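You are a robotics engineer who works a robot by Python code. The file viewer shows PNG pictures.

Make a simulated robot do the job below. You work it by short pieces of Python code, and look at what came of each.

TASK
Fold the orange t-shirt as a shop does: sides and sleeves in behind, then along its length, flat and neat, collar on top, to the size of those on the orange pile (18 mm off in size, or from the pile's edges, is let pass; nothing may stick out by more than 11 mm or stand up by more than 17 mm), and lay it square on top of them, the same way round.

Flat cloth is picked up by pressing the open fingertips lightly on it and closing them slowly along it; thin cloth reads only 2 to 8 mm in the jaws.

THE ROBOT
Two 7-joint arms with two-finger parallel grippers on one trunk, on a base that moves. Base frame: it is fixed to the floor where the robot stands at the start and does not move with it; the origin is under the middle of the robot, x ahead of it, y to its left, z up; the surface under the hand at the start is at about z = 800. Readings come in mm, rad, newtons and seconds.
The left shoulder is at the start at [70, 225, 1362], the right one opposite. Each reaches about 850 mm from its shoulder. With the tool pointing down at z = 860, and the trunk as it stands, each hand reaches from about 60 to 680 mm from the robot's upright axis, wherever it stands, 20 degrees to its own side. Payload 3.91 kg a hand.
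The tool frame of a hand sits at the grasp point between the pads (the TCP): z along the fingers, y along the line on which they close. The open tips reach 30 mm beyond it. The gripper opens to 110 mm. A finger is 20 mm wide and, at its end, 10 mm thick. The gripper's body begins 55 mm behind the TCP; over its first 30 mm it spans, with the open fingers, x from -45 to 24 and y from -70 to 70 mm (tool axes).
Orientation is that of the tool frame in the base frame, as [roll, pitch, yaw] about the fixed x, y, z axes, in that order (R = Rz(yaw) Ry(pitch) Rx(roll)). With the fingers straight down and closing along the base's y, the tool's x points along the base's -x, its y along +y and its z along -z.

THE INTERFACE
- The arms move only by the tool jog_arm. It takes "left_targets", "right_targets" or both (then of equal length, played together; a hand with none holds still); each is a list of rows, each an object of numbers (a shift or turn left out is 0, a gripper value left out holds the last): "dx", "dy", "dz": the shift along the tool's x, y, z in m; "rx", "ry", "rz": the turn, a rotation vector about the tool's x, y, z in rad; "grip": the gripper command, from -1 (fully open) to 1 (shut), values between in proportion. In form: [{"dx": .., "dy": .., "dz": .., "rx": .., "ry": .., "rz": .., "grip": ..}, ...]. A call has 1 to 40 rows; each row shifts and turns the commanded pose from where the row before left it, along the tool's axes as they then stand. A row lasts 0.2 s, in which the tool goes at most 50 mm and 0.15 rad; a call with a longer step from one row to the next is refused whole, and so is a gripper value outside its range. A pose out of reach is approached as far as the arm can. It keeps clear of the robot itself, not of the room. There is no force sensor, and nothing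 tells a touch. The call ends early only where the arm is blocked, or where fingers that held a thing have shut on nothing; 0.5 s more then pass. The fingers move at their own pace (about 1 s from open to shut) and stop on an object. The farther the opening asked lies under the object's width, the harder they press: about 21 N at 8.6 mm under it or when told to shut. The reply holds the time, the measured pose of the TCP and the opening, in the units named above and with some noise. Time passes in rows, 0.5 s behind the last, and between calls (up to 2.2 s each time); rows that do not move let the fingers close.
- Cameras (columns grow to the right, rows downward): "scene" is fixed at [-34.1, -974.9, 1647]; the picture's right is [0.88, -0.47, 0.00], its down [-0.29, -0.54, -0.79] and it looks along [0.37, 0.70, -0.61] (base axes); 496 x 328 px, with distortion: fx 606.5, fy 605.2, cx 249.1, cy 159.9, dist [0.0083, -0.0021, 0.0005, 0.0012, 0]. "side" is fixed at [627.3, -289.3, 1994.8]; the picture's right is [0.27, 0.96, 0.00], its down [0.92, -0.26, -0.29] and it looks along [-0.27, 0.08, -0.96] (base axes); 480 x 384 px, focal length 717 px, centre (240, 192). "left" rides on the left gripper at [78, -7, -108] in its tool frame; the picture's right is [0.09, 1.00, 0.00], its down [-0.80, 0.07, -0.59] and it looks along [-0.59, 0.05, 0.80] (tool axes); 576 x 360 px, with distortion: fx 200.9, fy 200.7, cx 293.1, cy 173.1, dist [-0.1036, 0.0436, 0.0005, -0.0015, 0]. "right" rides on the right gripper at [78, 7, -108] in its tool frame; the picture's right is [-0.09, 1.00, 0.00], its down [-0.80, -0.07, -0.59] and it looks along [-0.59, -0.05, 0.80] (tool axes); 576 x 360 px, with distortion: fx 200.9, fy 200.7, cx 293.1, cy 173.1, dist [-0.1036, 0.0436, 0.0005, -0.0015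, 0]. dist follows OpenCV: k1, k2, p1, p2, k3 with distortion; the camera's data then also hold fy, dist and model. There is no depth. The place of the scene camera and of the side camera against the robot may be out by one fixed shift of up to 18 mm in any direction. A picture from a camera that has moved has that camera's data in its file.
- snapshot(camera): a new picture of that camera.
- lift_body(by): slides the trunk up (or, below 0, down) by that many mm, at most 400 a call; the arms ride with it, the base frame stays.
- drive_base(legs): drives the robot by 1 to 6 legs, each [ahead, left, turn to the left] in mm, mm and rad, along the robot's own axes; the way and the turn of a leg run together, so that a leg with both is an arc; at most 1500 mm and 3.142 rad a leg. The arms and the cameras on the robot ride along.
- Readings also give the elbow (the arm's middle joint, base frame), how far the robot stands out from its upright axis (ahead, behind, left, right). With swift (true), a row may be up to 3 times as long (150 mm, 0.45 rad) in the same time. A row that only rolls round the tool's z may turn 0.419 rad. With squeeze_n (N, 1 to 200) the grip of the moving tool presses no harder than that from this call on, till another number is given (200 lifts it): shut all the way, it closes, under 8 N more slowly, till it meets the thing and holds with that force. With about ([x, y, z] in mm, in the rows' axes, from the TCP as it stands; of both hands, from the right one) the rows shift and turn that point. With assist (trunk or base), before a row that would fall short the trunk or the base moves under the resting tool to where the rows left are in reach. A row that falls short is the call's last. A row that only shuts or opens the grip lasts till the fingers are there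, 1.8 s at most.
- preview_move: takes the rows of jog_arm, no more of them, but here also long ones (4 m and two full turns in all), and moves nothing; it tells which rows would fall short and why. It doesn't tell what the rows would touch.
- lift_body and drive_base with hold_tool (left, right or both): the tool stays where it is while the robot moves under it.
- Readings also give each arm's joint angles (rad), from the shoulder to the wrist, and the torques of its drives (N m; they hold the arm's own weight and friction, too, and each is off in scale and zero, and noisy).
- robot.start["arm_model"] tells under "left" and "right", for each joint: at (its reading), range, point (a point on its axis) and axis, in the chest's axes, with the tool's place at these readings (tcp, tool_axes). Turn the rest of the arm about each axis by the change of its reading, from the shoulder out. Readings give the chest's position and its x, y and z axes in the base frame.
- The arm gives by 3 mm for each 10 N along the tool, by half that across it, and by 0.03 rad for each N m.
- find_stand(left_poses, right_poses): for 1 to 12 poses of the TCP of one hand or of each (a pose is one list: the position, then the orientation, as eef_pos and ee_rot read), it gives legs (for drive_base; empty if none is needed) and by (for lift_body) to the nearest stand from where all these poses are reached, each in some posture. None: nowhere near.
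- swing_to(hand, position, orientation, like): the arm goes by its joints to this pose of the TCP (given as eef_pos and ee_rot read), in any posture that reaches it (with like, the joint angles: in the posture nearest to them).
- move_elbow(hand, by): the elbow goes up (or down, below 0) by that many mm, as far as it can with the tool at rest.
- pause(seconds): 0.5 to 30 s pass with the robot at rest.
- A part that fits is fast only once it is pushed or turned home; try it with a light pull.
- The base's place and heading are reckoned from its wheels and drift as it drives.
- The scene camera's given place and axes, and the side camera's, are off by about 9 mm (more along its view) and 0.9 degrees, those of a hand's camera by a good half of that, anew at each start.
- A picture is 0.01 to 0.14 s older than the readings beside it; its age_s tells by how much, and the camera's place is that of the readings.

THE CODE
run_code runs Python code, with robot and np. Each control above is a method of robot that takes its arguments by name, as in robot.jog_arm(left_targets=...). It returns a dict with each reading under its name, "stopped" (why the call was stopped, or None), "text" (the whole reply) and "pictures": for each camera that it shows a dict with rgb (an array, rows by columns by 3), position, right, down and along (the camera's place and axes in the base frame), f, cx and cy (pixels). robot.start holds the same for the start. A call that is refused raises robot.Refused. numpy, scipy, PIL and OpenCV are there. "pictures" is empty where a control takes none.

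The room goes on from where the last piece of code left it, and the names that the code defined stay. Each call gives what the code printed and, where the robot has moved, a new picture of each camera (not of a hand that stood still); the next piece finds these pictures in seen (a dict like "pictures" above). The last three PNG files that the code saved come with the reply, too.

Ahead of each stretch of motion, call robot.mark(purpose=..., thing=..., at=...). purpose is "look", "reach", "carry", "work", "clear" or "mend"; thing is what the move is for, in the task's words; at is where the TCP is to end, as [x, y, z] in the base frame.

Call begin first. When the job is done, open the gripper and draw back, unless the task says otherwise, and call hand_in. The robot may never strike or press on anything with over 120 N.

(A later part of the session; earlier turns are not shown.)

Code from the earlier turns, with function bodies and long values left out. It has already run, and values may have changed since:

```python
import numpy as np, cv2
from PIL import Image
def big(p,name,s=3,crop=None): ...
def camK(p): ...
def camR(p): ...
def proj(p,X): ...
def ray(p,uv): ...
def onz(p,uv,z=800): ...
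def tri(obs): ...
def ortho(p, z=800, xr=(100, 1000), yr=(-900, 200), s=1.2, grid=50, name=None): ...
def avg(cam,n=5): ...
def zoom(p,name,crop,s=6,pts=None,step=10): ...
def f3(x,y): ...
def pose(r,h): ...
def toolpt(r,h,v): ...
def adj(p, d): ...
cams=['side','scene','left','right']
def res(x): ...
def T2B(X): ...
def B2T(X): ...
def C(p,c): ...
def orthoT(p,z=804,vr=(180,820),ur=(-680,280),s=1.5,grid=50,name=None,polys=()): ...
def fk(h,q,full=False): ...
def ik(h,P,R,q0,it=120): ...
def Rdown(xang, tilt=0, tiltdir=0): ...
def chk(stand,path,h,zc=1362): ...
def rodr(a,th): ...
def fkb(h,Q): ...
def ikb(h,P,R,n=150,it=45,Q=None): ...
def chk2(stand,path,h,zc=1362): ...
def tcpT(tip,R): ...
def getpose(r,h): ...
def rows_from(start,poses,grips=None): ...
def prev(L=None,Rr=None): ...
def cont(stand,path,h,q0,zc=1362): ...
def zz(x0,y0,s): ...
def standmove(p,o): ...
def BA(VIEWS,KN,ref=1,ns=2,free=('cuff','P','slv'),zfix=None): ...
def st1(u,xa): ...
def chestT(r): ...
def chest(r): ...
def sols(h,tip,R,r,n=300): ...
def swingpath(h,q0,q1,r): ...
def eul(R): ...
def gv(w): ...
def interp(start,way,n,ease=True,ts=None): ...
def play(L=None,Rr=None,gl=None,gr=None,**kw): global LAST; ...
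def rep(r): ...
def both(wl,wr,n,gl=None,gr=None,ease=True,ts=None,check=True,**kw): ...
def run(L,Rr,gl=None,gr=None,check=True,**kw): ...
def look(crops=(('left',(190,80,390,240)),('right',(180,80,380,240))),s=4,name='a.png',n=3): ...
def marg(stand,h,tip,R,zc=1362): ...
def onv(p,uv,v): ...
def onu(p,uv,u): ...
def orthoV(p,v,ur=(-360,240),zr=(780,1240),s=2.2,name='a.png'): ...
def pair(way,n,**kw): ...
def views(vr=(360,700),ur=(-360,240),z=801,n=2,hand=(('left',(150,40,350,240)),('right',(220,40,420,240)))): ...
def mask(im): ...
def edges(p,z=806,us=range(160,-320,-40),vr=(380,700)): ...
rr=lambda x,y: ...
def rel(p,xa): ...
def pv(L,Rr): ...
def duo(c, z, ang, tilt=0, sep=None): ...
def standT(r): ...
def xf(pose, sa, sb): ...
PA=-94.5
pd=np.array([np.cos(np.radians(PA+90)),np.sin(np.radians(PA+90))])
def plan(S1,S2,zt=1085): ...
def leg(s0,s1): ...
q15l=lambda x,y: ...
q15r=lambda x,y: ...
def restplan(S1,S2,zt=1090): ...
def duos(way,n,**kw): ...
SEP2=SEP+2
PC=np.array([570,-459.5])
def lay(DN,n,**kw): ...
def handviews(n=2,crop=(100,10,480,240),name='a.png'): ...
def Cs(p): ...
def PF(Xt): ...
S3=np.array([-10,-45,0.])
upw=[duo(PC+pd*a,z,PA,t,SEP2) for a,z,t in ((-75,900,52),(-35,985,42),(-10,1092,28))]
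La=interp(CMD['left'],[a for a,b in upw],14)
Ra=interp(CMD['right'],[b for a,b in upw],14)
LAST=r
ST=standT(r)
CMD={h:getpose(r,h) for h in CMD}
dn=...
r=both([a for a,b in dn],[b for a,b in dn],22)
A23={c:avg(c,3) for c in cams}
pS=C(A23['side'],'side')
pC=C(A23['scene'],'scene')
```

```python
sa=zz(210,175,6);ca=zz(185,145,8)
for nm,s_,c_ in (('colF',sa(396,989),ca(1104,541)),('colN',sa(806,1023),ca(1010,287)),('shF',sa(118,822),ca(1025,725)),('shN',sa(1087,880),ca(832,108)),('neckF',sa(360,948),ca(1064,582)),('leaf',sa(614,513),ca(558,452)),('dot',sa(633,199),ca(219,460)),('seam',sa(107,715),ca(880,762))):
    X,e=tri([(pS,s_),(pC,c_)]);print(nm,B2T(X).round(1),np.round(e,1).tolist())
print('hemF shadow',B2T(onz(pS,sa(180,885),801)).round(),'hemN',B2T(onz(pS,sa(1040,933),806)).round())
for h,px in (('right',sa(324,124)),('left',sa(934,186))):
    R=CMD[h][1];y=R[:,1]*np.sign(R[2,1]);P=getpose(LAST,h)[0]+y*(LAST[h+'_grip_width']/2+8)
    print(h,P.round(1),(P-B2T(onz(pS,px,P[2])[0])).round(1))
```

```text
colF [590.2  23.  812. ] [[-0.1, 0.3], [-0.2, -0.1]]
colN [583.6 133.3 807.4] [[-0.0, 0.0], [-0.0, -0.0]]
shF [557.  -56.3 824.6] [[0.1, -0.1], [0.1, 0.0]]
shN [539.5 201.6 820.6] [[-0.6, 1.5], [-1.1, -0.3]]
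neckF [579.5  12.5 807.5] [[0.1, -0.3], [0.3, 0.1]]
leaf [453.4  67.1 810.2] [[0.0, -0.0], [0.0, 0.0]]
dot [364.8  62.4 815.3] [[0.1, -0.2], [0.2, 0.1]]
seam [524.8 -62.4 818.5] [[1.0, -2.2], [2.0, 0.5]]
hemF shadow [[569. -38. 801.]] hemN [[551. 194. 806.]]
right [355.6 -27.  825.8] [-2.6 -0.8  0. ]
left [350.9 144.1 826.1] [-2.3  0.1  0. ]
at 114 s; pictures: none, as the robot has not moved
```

```python
robot.mark(purpose='mend',thing='orange t-shirt: let go and take its shoulder to open it out',at=T2B([533,-58,838]).tolist())
def relp(pose,back):
    p,R=pose;b=np.r_[back,0]
    return [(p+[0,0,.7],R),(p+[0,0,1.5],R),(p+b*.5+[0,0,2.2],R),(p+b*1+[0,0,3],R),(p+b*4+[0,0,3.5],R)]
bk=np.array([-1,0.])
L=relp(CMD['left'],bk);Rr=relp(CMD['right'],bk);pl,pr=CMD['left'][0],CMD['right'][0]
L+=interp(L[-1],[(pl+[-24,0,10],CMD['left'][1]),(pl+[-25,0,60],Rdown(88,28)),(np.array([400,170,910.]),Rdown(70,10,0)),(np.array([450,170,915.]),Rdown(55))],20)
Rr+=interp(Rr[-1],[(pr+[-24,0,10],CMD['right'][1]),(pr+[-22,-10,60],Rdown(276,28)),(np.array([450,-62,890.]),Rdown(325,8,0)),(np.array([530,-59,862.]),Rdown(358)),(np.array([533,-59,838.]),Rdown(360))],20)
g=[20]*9+[26,32,38]+[38]*13
r=run(L,Rr,g,g)
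A24={c:avg(c,2) for c in cams}
zoom(A24['right'],'a.png',(120,40,460,240),4);zoom(A24['scene'],'b.png',(185,145,345,270),6)
```

```text
left [450.2 168.1 915.3] err [ 0.2 -1.9  0.3] [-0.2 -0.3  0. ] w 38.1 tq [21.65, 2.31, 7.45, 1.74, -0.11, -0.26, 0.06]
right [533.4 -60.6 838. ] err [ 0.4 -1.6  0. ] [-0.   0.1 -0.2] w 37.7 tq [16.79, -2.75, 3.81, -0.4, 0.17, 0.08, -0.05]
at 125 s; pictures: scene, right, left, side, a.png, b.png
```

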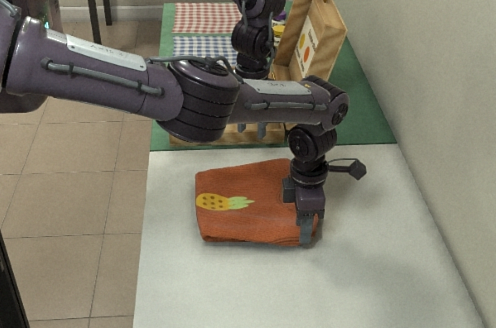

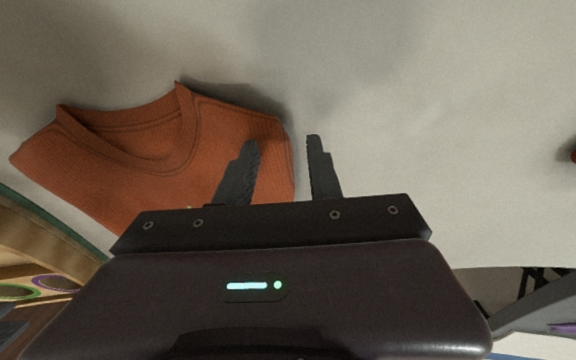

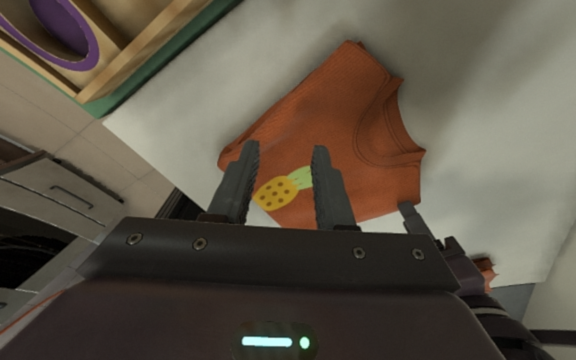

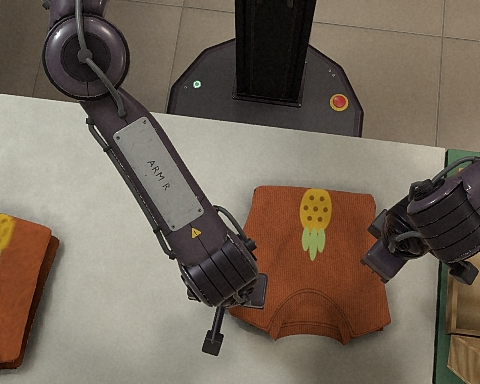

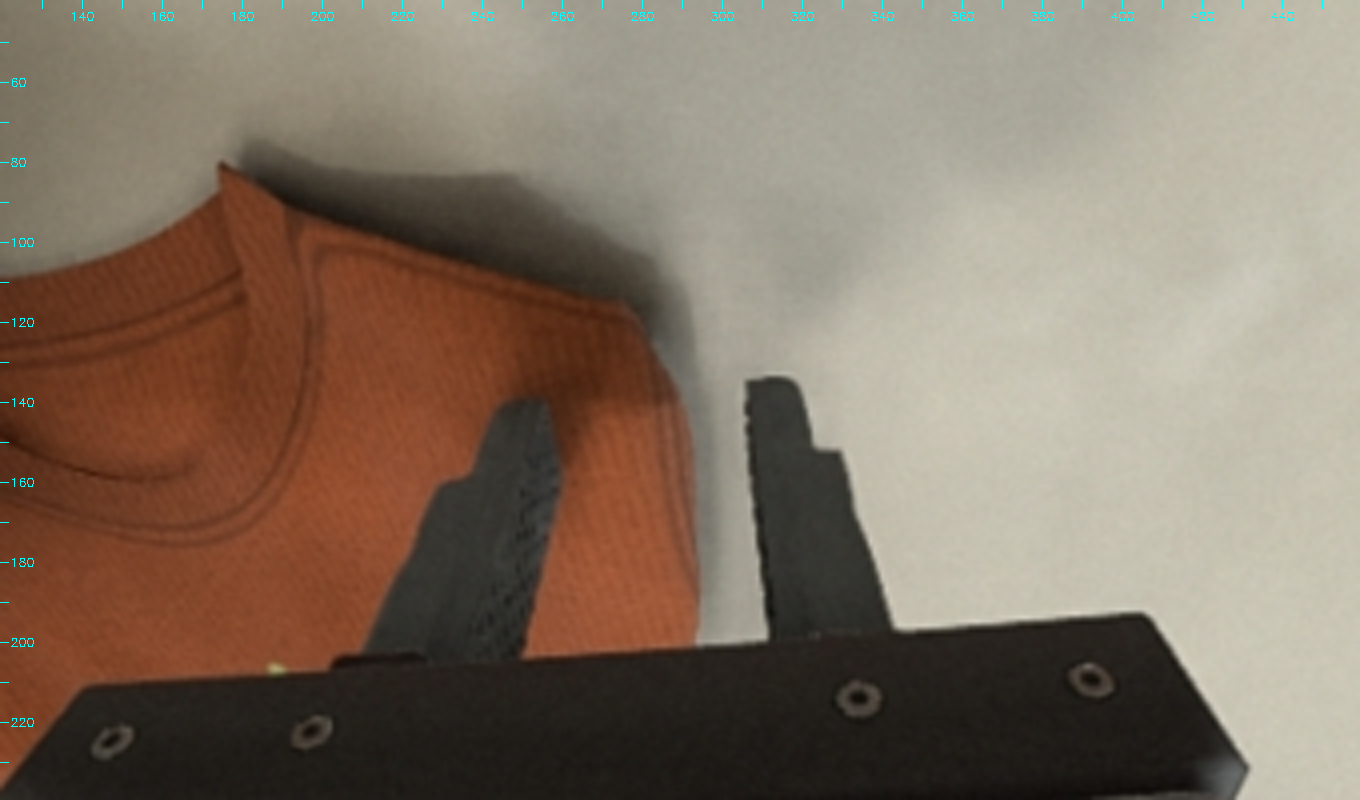

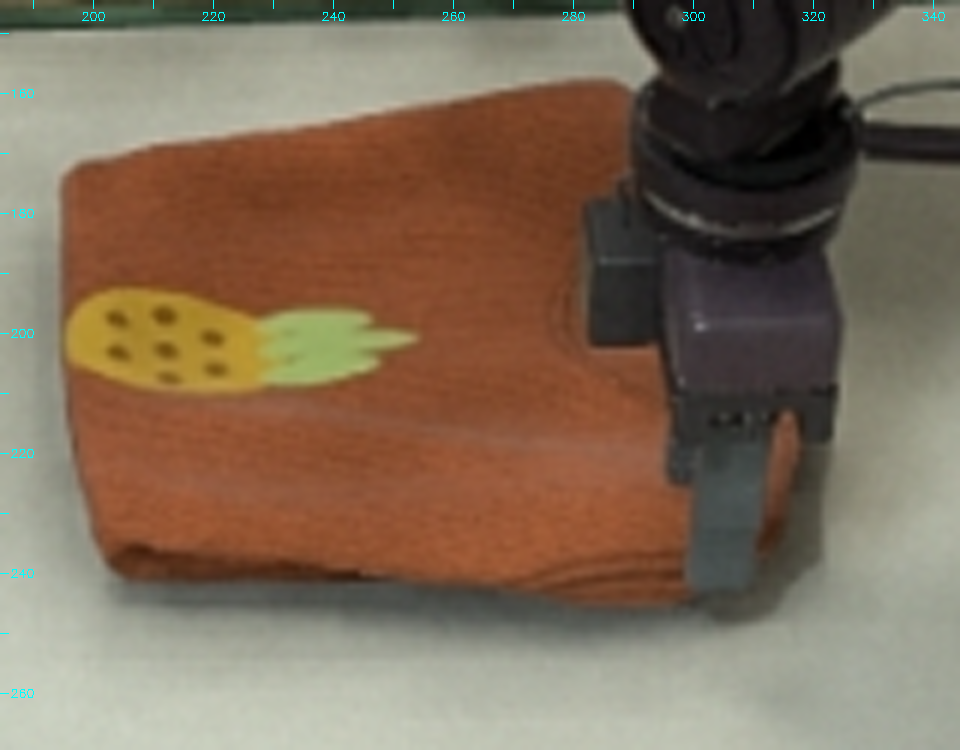

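```python
R0=Rdown(360)
Rr=interp(CMD['right'],[(np.array([535,-53,811.]),R0)],5)
g=[38]*5
Rr+=[(np.array([535,-53,811-.04*i]),R0) for i in range(1,8)];g+=[32,26,20,14,7,0,0]
Rr+=[Rr[-1]];g+=[0]
r=run(None,Rr,None,g)
if r['right_grip_width']>1.5:
    r=both(None,[(np.array([528,-58,860.]),R0),(np.array([480,-90,950.]),Rdown(345))],8)
A25={c:avg(c,2) for c in cams}
zoom(A25['scene'],'b.png',(165,130,345,300),5)
```

```text
left [450.2 168.2 915.3] err [ 0.2 -1.8  0.3] [-0.2 -0.3  0. ] w 38.1 tq [21.93, 2.15, 6.94, 1.89, -0.03, -0.15, 0.1]
right [536.  -53.9 811.4] err [ 1.  -0.9  0.7] [0.2 0.  0. ] w 8.1 tq [15.07, -2.6, 2.5, -1.28, 0.03, -0.12, -0.02]
left [450.4 168.1 915.5] err [ 0.4 -1.9  0.5] [-0.2 -0.3  0. ] w 38.1 tq [20.95, 1.58, 6.62, 1.61, -0.01, -0.22, 0.03]
right [479.8 -91.6 951. ] err [-0.2 -1.6  1. ] [-0.  -0.1  0.1] w 4.8 tq [16.0, -0.36, 6.9, -0.77, -0.04, 0.05, 0.07]
at 139 s; pictures: scene, right, side, b.png
```

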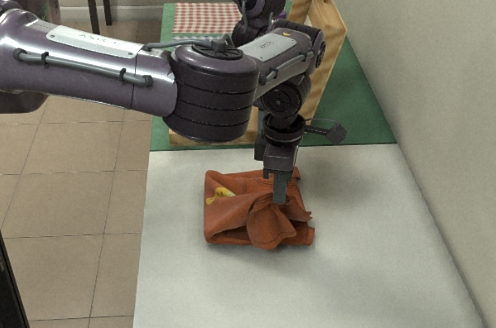

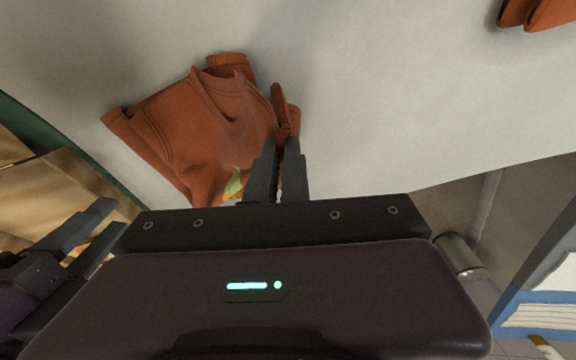

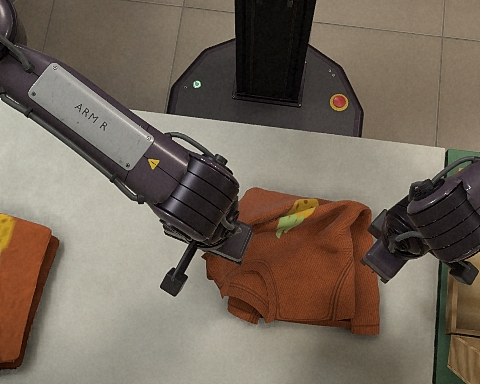

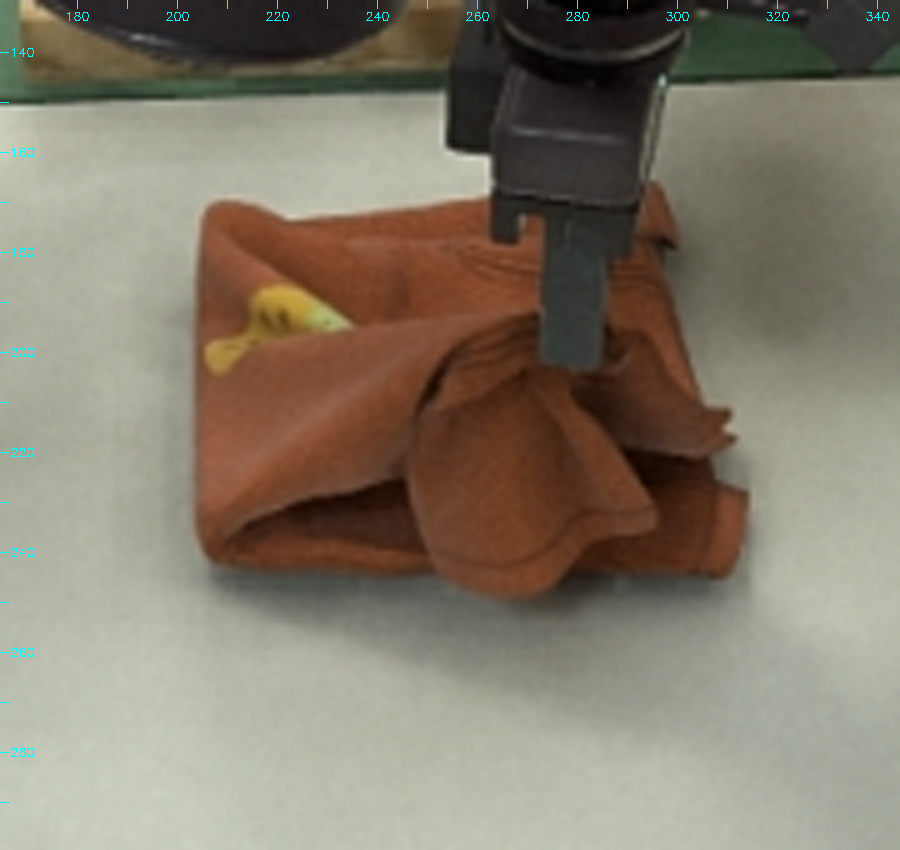

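```python
robot.mark(purpose='mend',thing='orange t-shirt: open the cross fold',at=T2B([380,-240,1040]).tolist())
r=both(None,[(np.array([420,-150,1000.]),Rdown(315)),(np.array([375,-250,1005.]),Rdown(285))],10)
A26={c:avg(c,2) for c in ('side','scene','left')}
orthoT(C(A26['side'],'side'),z=806,vr=(240,680),ur=(-300,260),s=2,grid=20,name='a.png')
zoom(A26['scene'],'b.png',(165,130,345,328),4)
```

```text
left [450.2 167.2 915.6] err [ 0.2 -2.8  0.6] [-0.  -0.2  0. ] w 38.1 tq [21.84, 2.72, 6.91, 1.56, -0.07, -0.2, 0.1]
right [ 375.3 -251.6 1005.5] err [ 0.3 -1.6  0.5] [ 0. -0.  0.] w 4.4 tq [11.33, -0.51, 6.87, -0.75, 0.02, -0.04, 0.1]
at 143 s; pictures: scene, right, side, a.png, b.png
```

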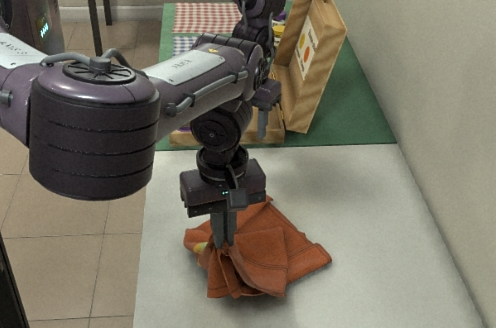

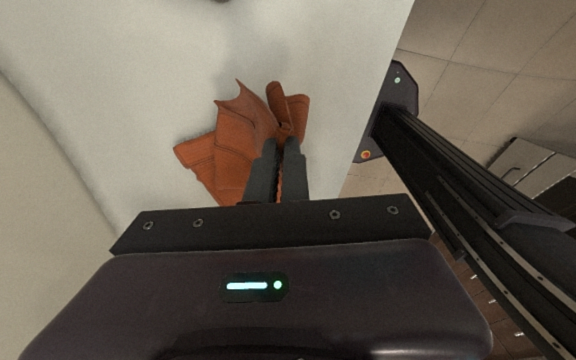

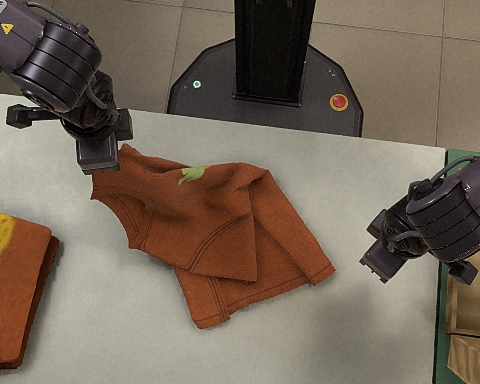

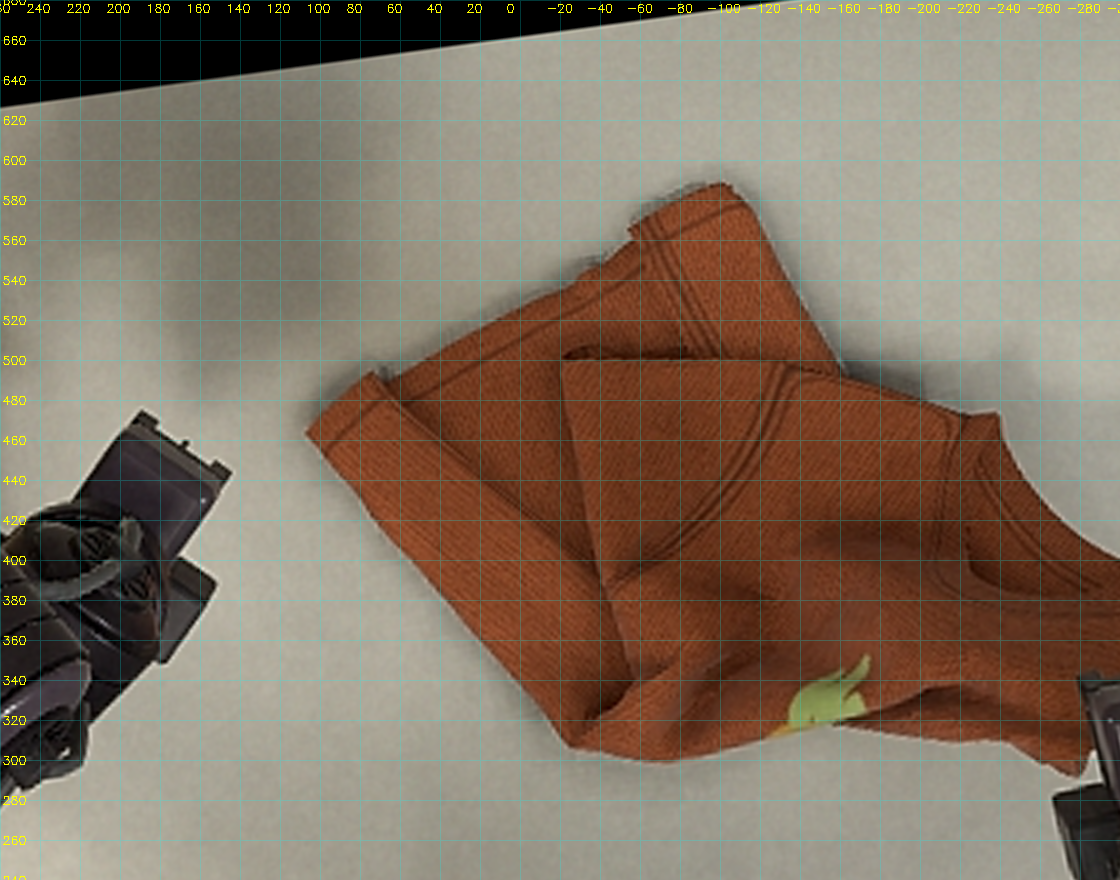

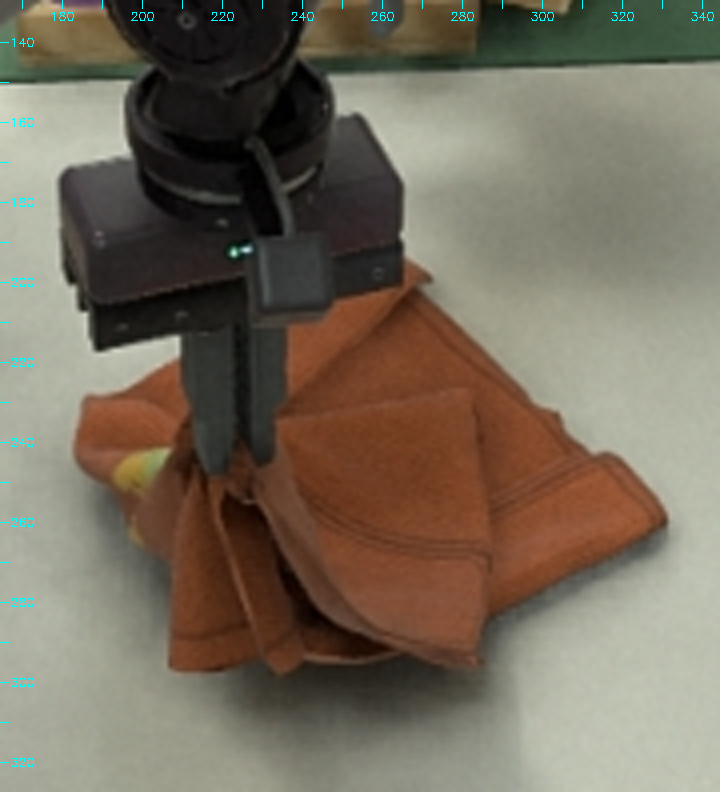

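```python
def pinch_rows(p,R,w0,z_end=None):
    g=list(np.arange(w0-4,11,-4.))+[6,0,0];n=len(g)
    rows=[(np.array(p,float)+[0,0,-.05*(i+1)],R) for i in range(n-1)];rows.append(rows[-1])
    return rows,g
Rh=Rdown(32);ph=np.array([560,-96.])
L=interp(CMD['left'],[(np.array([530,-20,890.]),Rdown(38)),(np.r_[ph,835],Rh),(np.r_[ph,808],Rh)],12)+[(np.r_[ph,z],Rh) for z in (805,803)]
up=[(np.r_[ph,900],Rh),(np.array([560,0,1000.]),Rdown(55)),(np.array([560,150,1100.]),Rdown(80,15)),(np.array([620,190,1215.]),Rdown(90,28)),(np.array([690,190,1215.]),Rdown(90,35)),(np.array([520,190,1000.]),Rdown(90,30)),(np.array([350,190,815.]),Rdown(90,40))]
upr=[CMD['right']]+[(np.array([420,-245,1030.]),Rdown(280)),(np.array([520,-235,1100.]),Rdown(272,15)),(np.array([620,-230,1215.]),Rdown(270,28)),(np.array([690,-230,1215.]),Rdown(270,35)),(np.array([520,-230,1000.]),Rdown(270,30)),(np.array([350,-230,815.]),Rdown(270,40))]
t=robot.preview_move(left_targets=rows_from(CMD['left'],L+up),right_targets=rows_from(CMD['right'],[CMD['right']]*len(L)+upr))['text'];print(t,len(L))
```

```text
left hand would fall short: row 12, 13, 14, 16, 17, 18, 19, 20, 21 (row 12: the arm would meet the robot's body; short by 7.0 mm and 0.0 rad; another posture of the arm reaches the last pose; with assist the robot looks for a place from which the rows are in reach) 14
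at 143 s; pictures: scene, side
```

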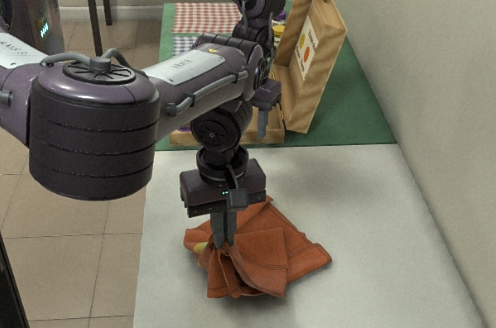

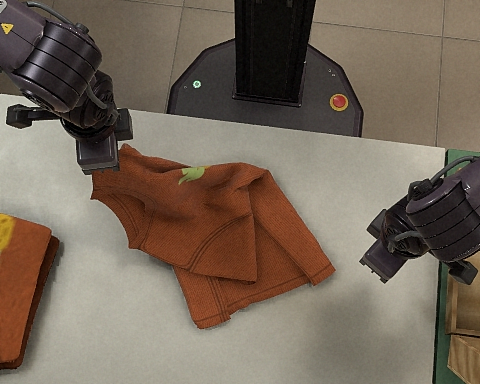

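```python
def sh(P,dz,dv=0,du=0): return [(p+[dv,du,dz],R) for p,R in P]
for dT,dv in ((-70,0),(0,40),(-40,30)):
    l0=(CMD['left'][0]+[dv,0,dT],CMD['left'][1]);r0_=(CMD['right'][0]+[dv,0,dT],CMD['right'][1])
    L=interp(l0,[(np.array([530,-20,865.]),Rdown(38)),(np.r_[ph,835],Rh),(np.r_[ph,808],Rh)],10)+[(np.r_[ph,803],Rh)]
    a=sh(L+up[:2],-dT,-dv)+sh(up[2:],-80 if dT else 0,-dv);b=sh([r0_]*(len(L)+1)+upr[1:2],-dT,-dv)+sh(upr[2:],-80 if dT else 0,-dv)
    print(dT,dv,robot.preview_move(left_targets=rows_from(CMD['left'],a),right_targets=rows_from(CMD['right'],b))['text'])
```

```text
-70 0 every row is in reach
0 40 every row is in reach
-40 30 every row is in reach
at 143 s; pictures: scene, side
```

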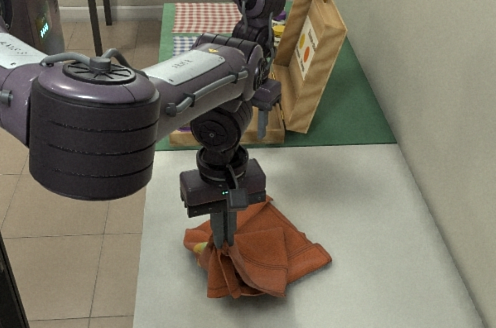

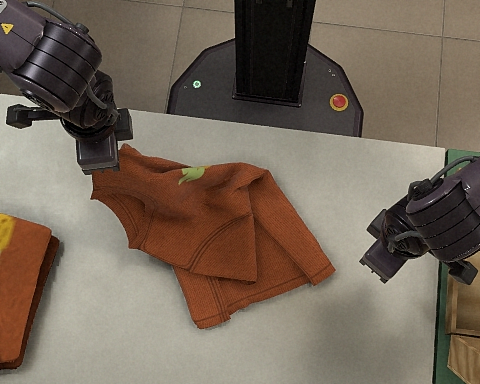

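```python
robot.mark(purpose='mend',thing='orange t-shirt: take the hem corner on the held side',at=T2B([*ph,833]).tolist())
r=robot.drive_base(legs=[[40,0,0]]);LAST=r;ST=standT(r);print(ST,r['stopped']);CMD={h:getpose(r,h) for h in CMD}
p=avg('side',2);orthoT(C(p,'side'),z=806,vr=(440,640),ur=(-200,20),s=3,grid=20,name='a.png')
L=interp(CMD['left'],[(np.array([535,-20,885.]),Rdown(38)),(np.r_[ph,828],Rh)],11)
r=run(L,None,[36]*len(L))
p=avg('left',2);orthoT(C(p,'left'),z=806,vr=(440,640),ur=(-200,20),s=3,grid=20,name='b.png');
```

```text
[ 30.11719698 -56.47481249  -0.5642274 ] None
left [559.5 -94.8 829.7] err [-0.5  1.2  1.7] [ 0.2 -0.2  0.1] w 35.1 tq [27.01, -3.65, 4.63, 0.56, -0.19, -0.26, 0.11]
right [ 415.2 -252.6 1005.3] err [-1.9 -0.8  0.7] [ 0.1 -0.2  0. ] w 4.4 tq [11.77, -0.08, 6.25, -0.74, 0.01, -0.05, 0.07]
at 148 s; pictures: scene, right, left, side, a.png, b.png
```

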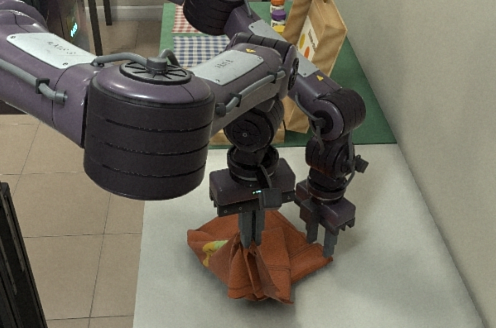

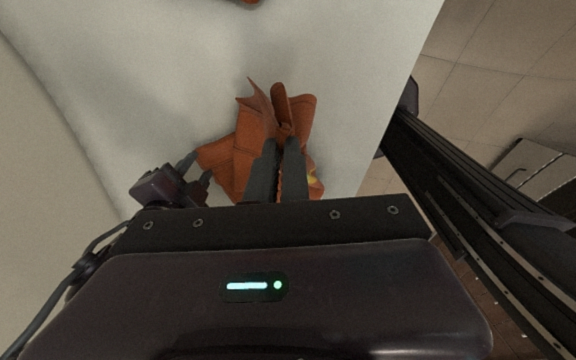

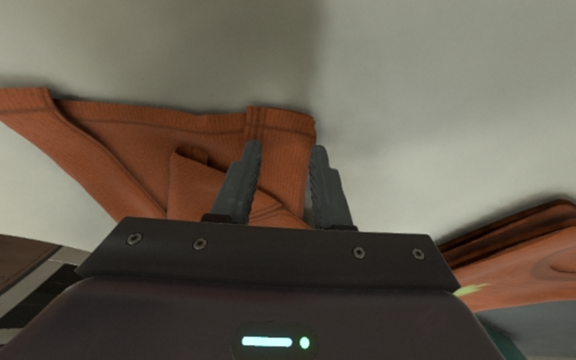

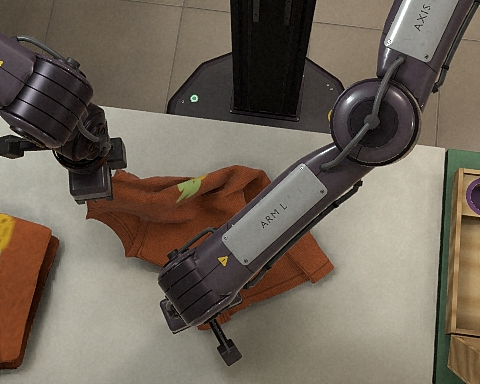

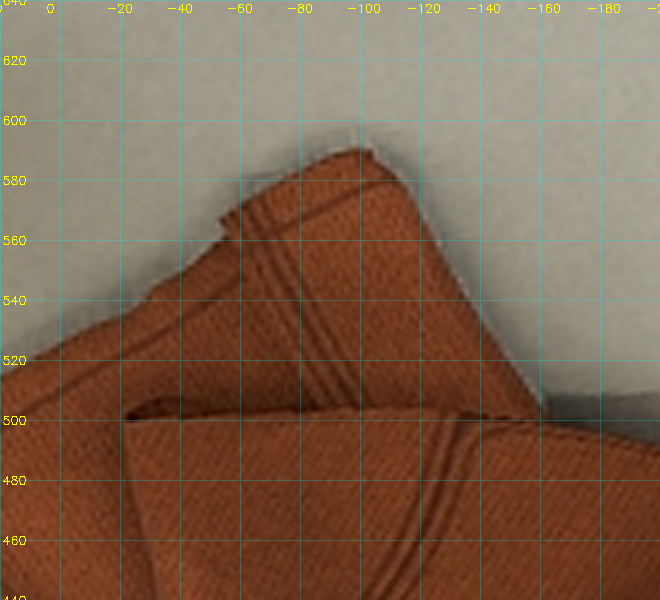

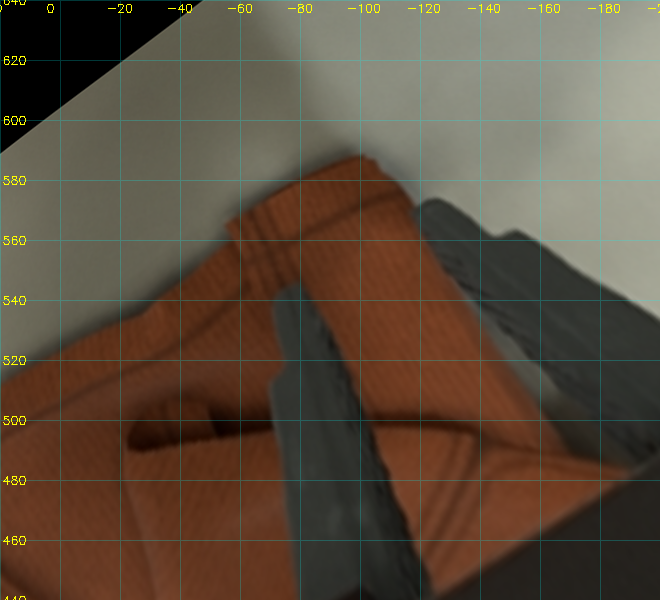

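```python
ph=np.array([561,-96.])
L=interp(CMD['left'],[(np.r_[ph,806],Rh)],4)+[(np.r_[ph,z],Rh) for z in (803.5,801.5)]
r=run(L,None)
rows,g=pinch_rows(np.r_[ph,801.5],Rh,36)
r=run(rows,None,g,check=False)
if r['left_grip_width']>2.5:
    robot.mark(purpose='mend',thing='orange t-shirt: hang it open by one side',at=T2B([600,185,1245]).tolist())
    r=both([(np.r_[ph+[0,3],850],Rh),(np.array([560,0,1000.]),Rdown(55)),(np.array([570,130,1120.]),Rdown(80,12)),(np.array([600,178,1215.]),Rdown(90,25))],
           [(CMD['right'][0]+[3,0,5],CMD['right'][1]),(np.array([460,-245,1040.]),Rdown(280)),(np.array([545,-236,1125.]),Rdown(272,12)),(np.array([600,-232,1215.]),Rdown(270,25))],22,ts=[0,1,3,5,6.3])
```

```text
left [561.1 -95.8 804.4] err [0.1 0.2 2.9] [ 0.2 -0.2  0.1] w 35.1 tq [23.08, -5.33, 2.59, -0.11, 0.06, 0.0, 0.0]
right [ 414.7 -252.9 1005.5] err [-2.4 -1.2  0.9] [ 0.1 -0.2  0. ] w 4.4 tq [11.47, 0.11, 6.58, -1.08, 0.18, -0.06, 0.02]
left [561.4 -95.9 804.1] err [0.4 0.1 3. ] [ 0.2  0.1 -0.2] w 8.5 tq [23.05, -4.61, 2.43, -0.48, 0.28, -0.31, 0.08]
right [ 414.9 -252.9 1005.4] err [-2.2 -1.2  0.8] [ 0.1 -0.2  0. ] w 4.4 tq [11.8, -0.3, 6.45, -0.98, 0.05, -0.05, 0.05]
left [ 597.8  180.9 1216.8] err [-2.2  2.9  1.8] [-0.3 -0.2 -0.3] w 7.8 tq [20.37, -4.19, 6.81, -3.47, -0.06, -1.17, 0.09]
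right [ 597.9 -230.8 1216.5] err [-2.1  1.2  1.5] [ 0.  -0.3  0.2] w 4.4 tq [12.99, -1.03, 6.54, -5.74, -0.2, -0.78, 0.15]
at 163 s; pictures: scene, right, left, side
```

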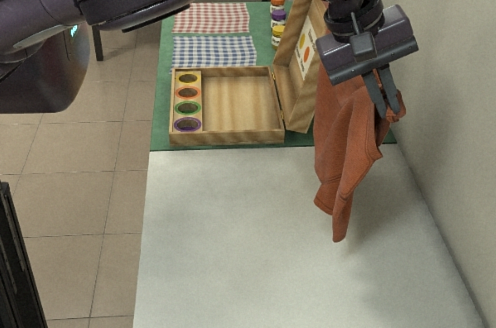

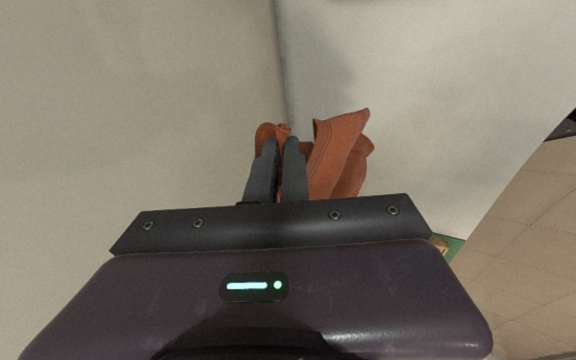

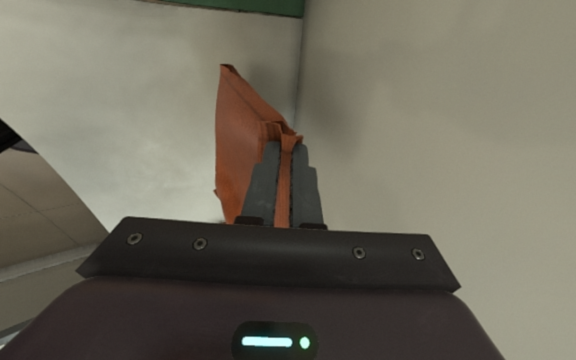

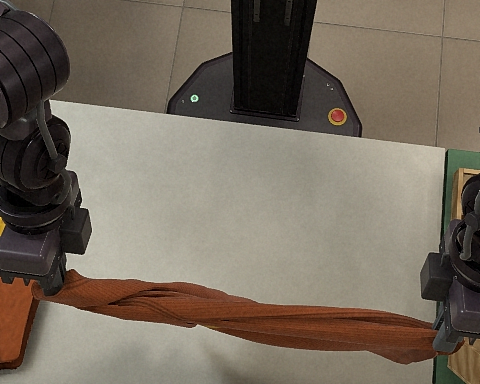

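```python
A27={c:avg(c,2) for c in cams}
zoom(A27['scene'],'a.png',(290,50,430,260),5);zoom(A27['side'],'b.png',(10,240,480,384),3)
Image.fromarray(np.hstack([cv2.resize(A27[c]['rgb'][50:230,x0:x0+160],None,fx=4,fy=4,interpolation=cv2.INTER_CUBIC) for c,x0 in (('left',190),('right',230))])).save('c.png')
```

```text
at 165 s; pictures: a.png, b.png, c.png
```

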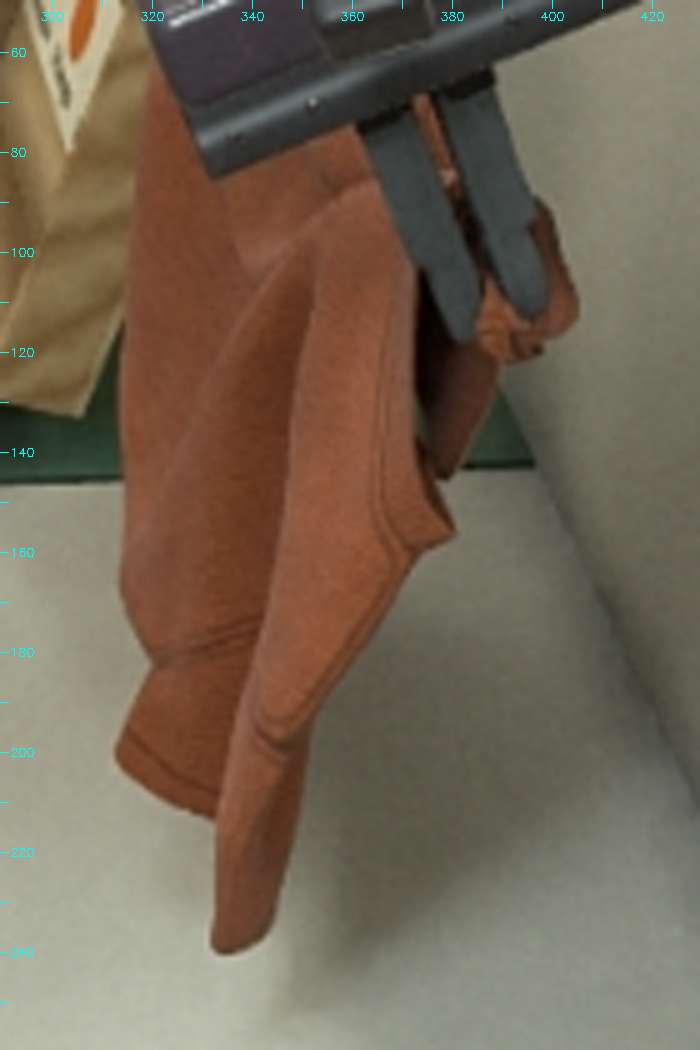

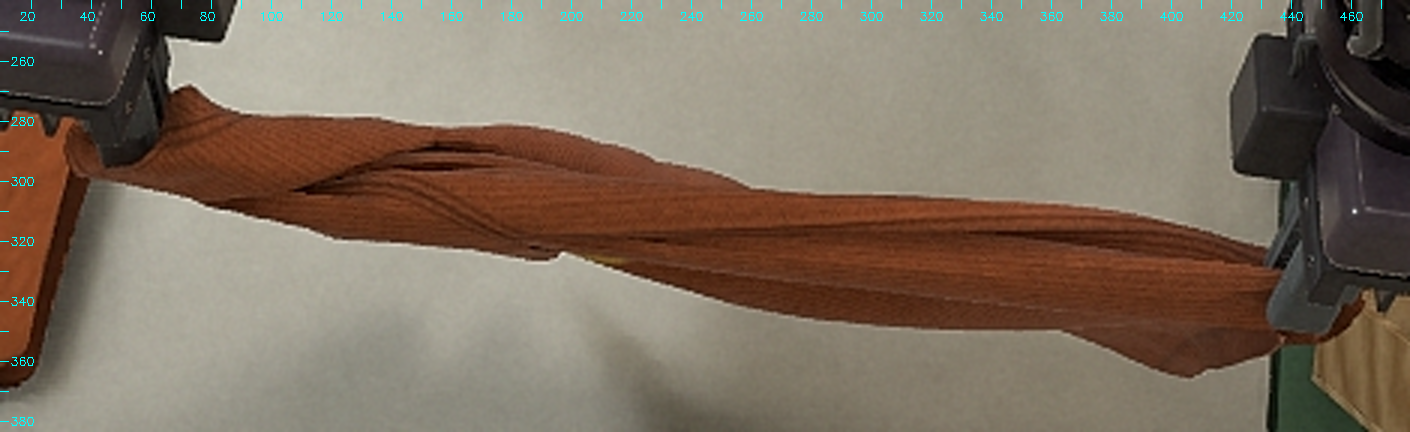

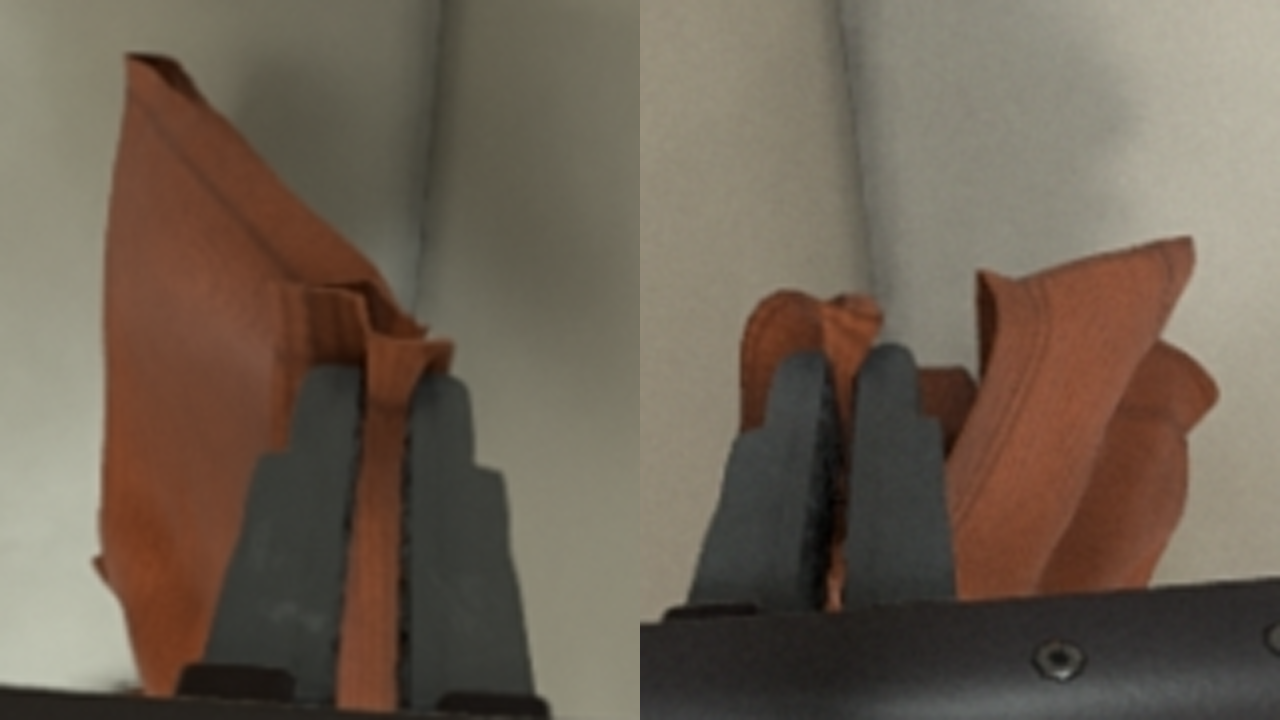

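```python
UL2,UR2=184,-232
way=[(680,1212,33),(685,1165,33),(630,1110,30),(530,1025,24),(420,935,18),(340,865,14),(295,822,12)]
L=interp(CMD['left'],[([v,UL2,z],Rdown(90,t)) for v,z,t in way],32);Rr=interp(CMD['right'],[([v,UR2,z],Rdown(270,t)) for v,z,t in way],32)
robot.mark(purpose='mend',thing='orange t-shirt: lay it out flat again',at=T2B([290,UL2,850]).tolist())
r=run(L,Rr)
if r:
    A28={c:avg(c,2) for c in ('side','scene')}
    orthoT(C(A28['side'],'side'),z=802,vr=(240,720),ur=(-340,260),s=2.2,grid=20,name='a.png')
```

```text
left [292.9 186.1 823.4] err [-2.1  2.1  1.4] [-0.2 -0.2 -0.3] w 7.8 tq [9.64, 5.62, 3.49, 3.04, -0.02, -0.79, 0.05]
right [ 294.  -231.   823.1] err [-1.   1.   1.1] [ 0.  -0.6  0.1] w 4.4 tq [7.44, 3.15, 2.95, 3.7, -0.07, -0.51, 0.05]
at 172 s; pictures: scene, right, left, side, a.png
```

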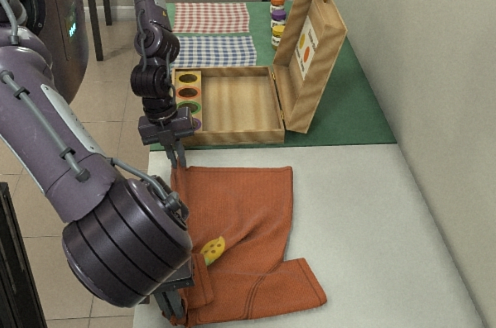

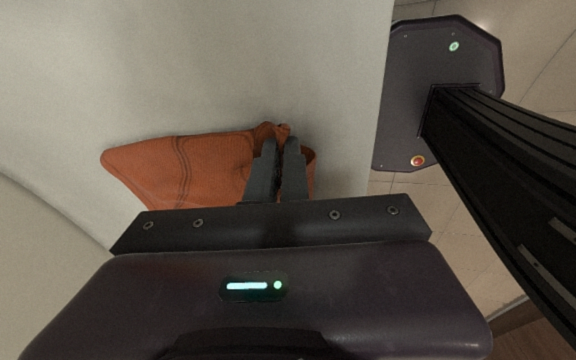

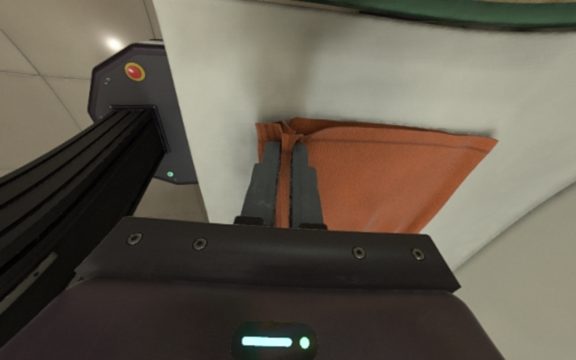

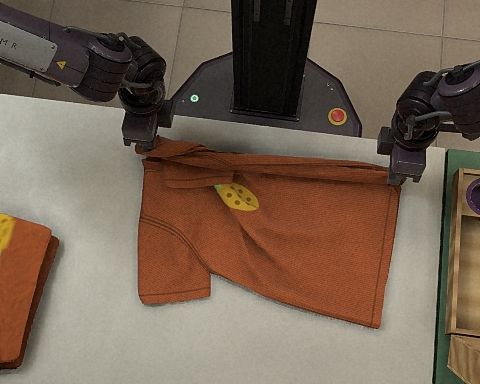

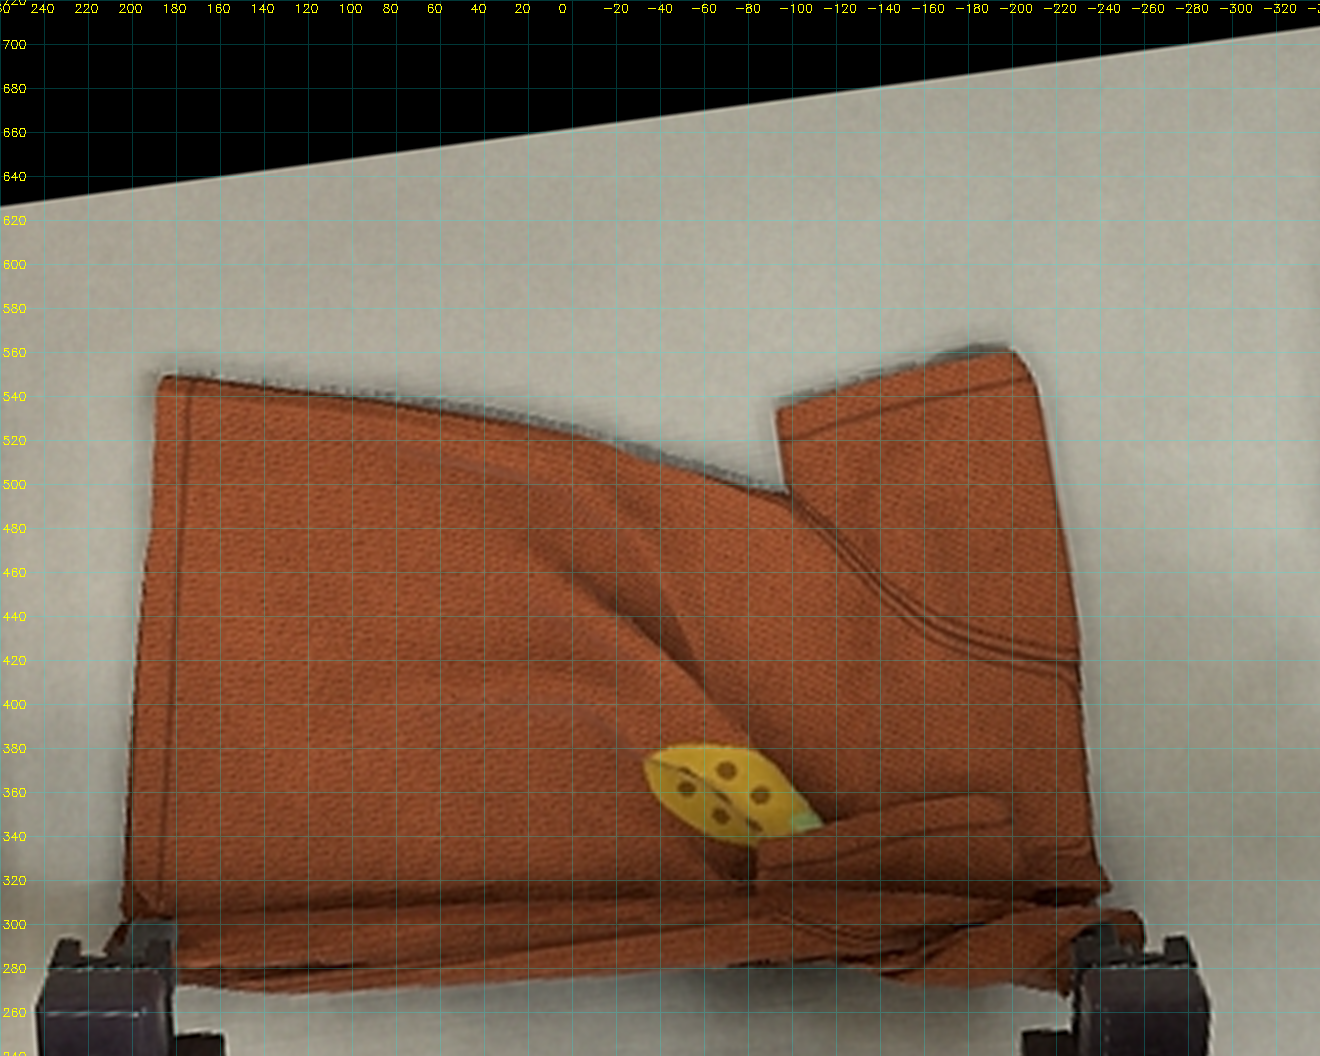

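```python
robot.mark(purpose='mend',thing='orange t-shirt: take the far fold line at hem and shoulder',at=T2B([467,177,860]).tolist())
pl,pr=CMD['left'][0],CMD['right'][0]
L=[(pl+[0,0,.5*i],CMD['left'][1]) for i in range(1,6)];Rr=[(pr+[0,0,.5*i],CMD['right'][1]) for i in range(1,6)]
L+=interp(L[-1],[(pl+[-5,3,35],Rdown(90,10)),(np.array([380,180,885.]),Rdown(89,3)),(np.array([467,176,845.]),Rdown(87))],12)
Rr+=interp(Rr[-1],[(pr+[-5,-6,35],Rdown(270,10)),(np.array([325,-232,885.]),Rdown(262,3)),(np.array([368,-218,860.]),Rdown(253))],12)
g=[38]*17
r=run(L,Rr,g,g)
A29={c:avg(c,3) for c in cams}
Image.fromarray(np.hstack([orthoT(C(A29['left'],'left'),z=802,vr=(380,600),ur=(60,240),s=3.5,grid=20),orthoT(C(A29['right'],'right'),z=802,vr=(270,490),ur=(-290,-110),s=3.5,grid=20)])).save('a.png')
```

```text
left [466.3 177.7 846.1] err [-0.7  1.7  1.1] [-0.  -0.2 -0. ] w 37.7 tq [20.44, 1.6, 6.23, 1.65, -0.11, -0.26, 0.1]
right [ 366.6 -217.2  860.4] err [-1.4  0.8  0.4] [-0.1 -0.1  0.2] w 37.4 tq [11.08, 2.16, 5.74, 2.09, 0.02, -0.06, 0.01]
at 177 s; pictures: scene, right, left, side, a.png
```

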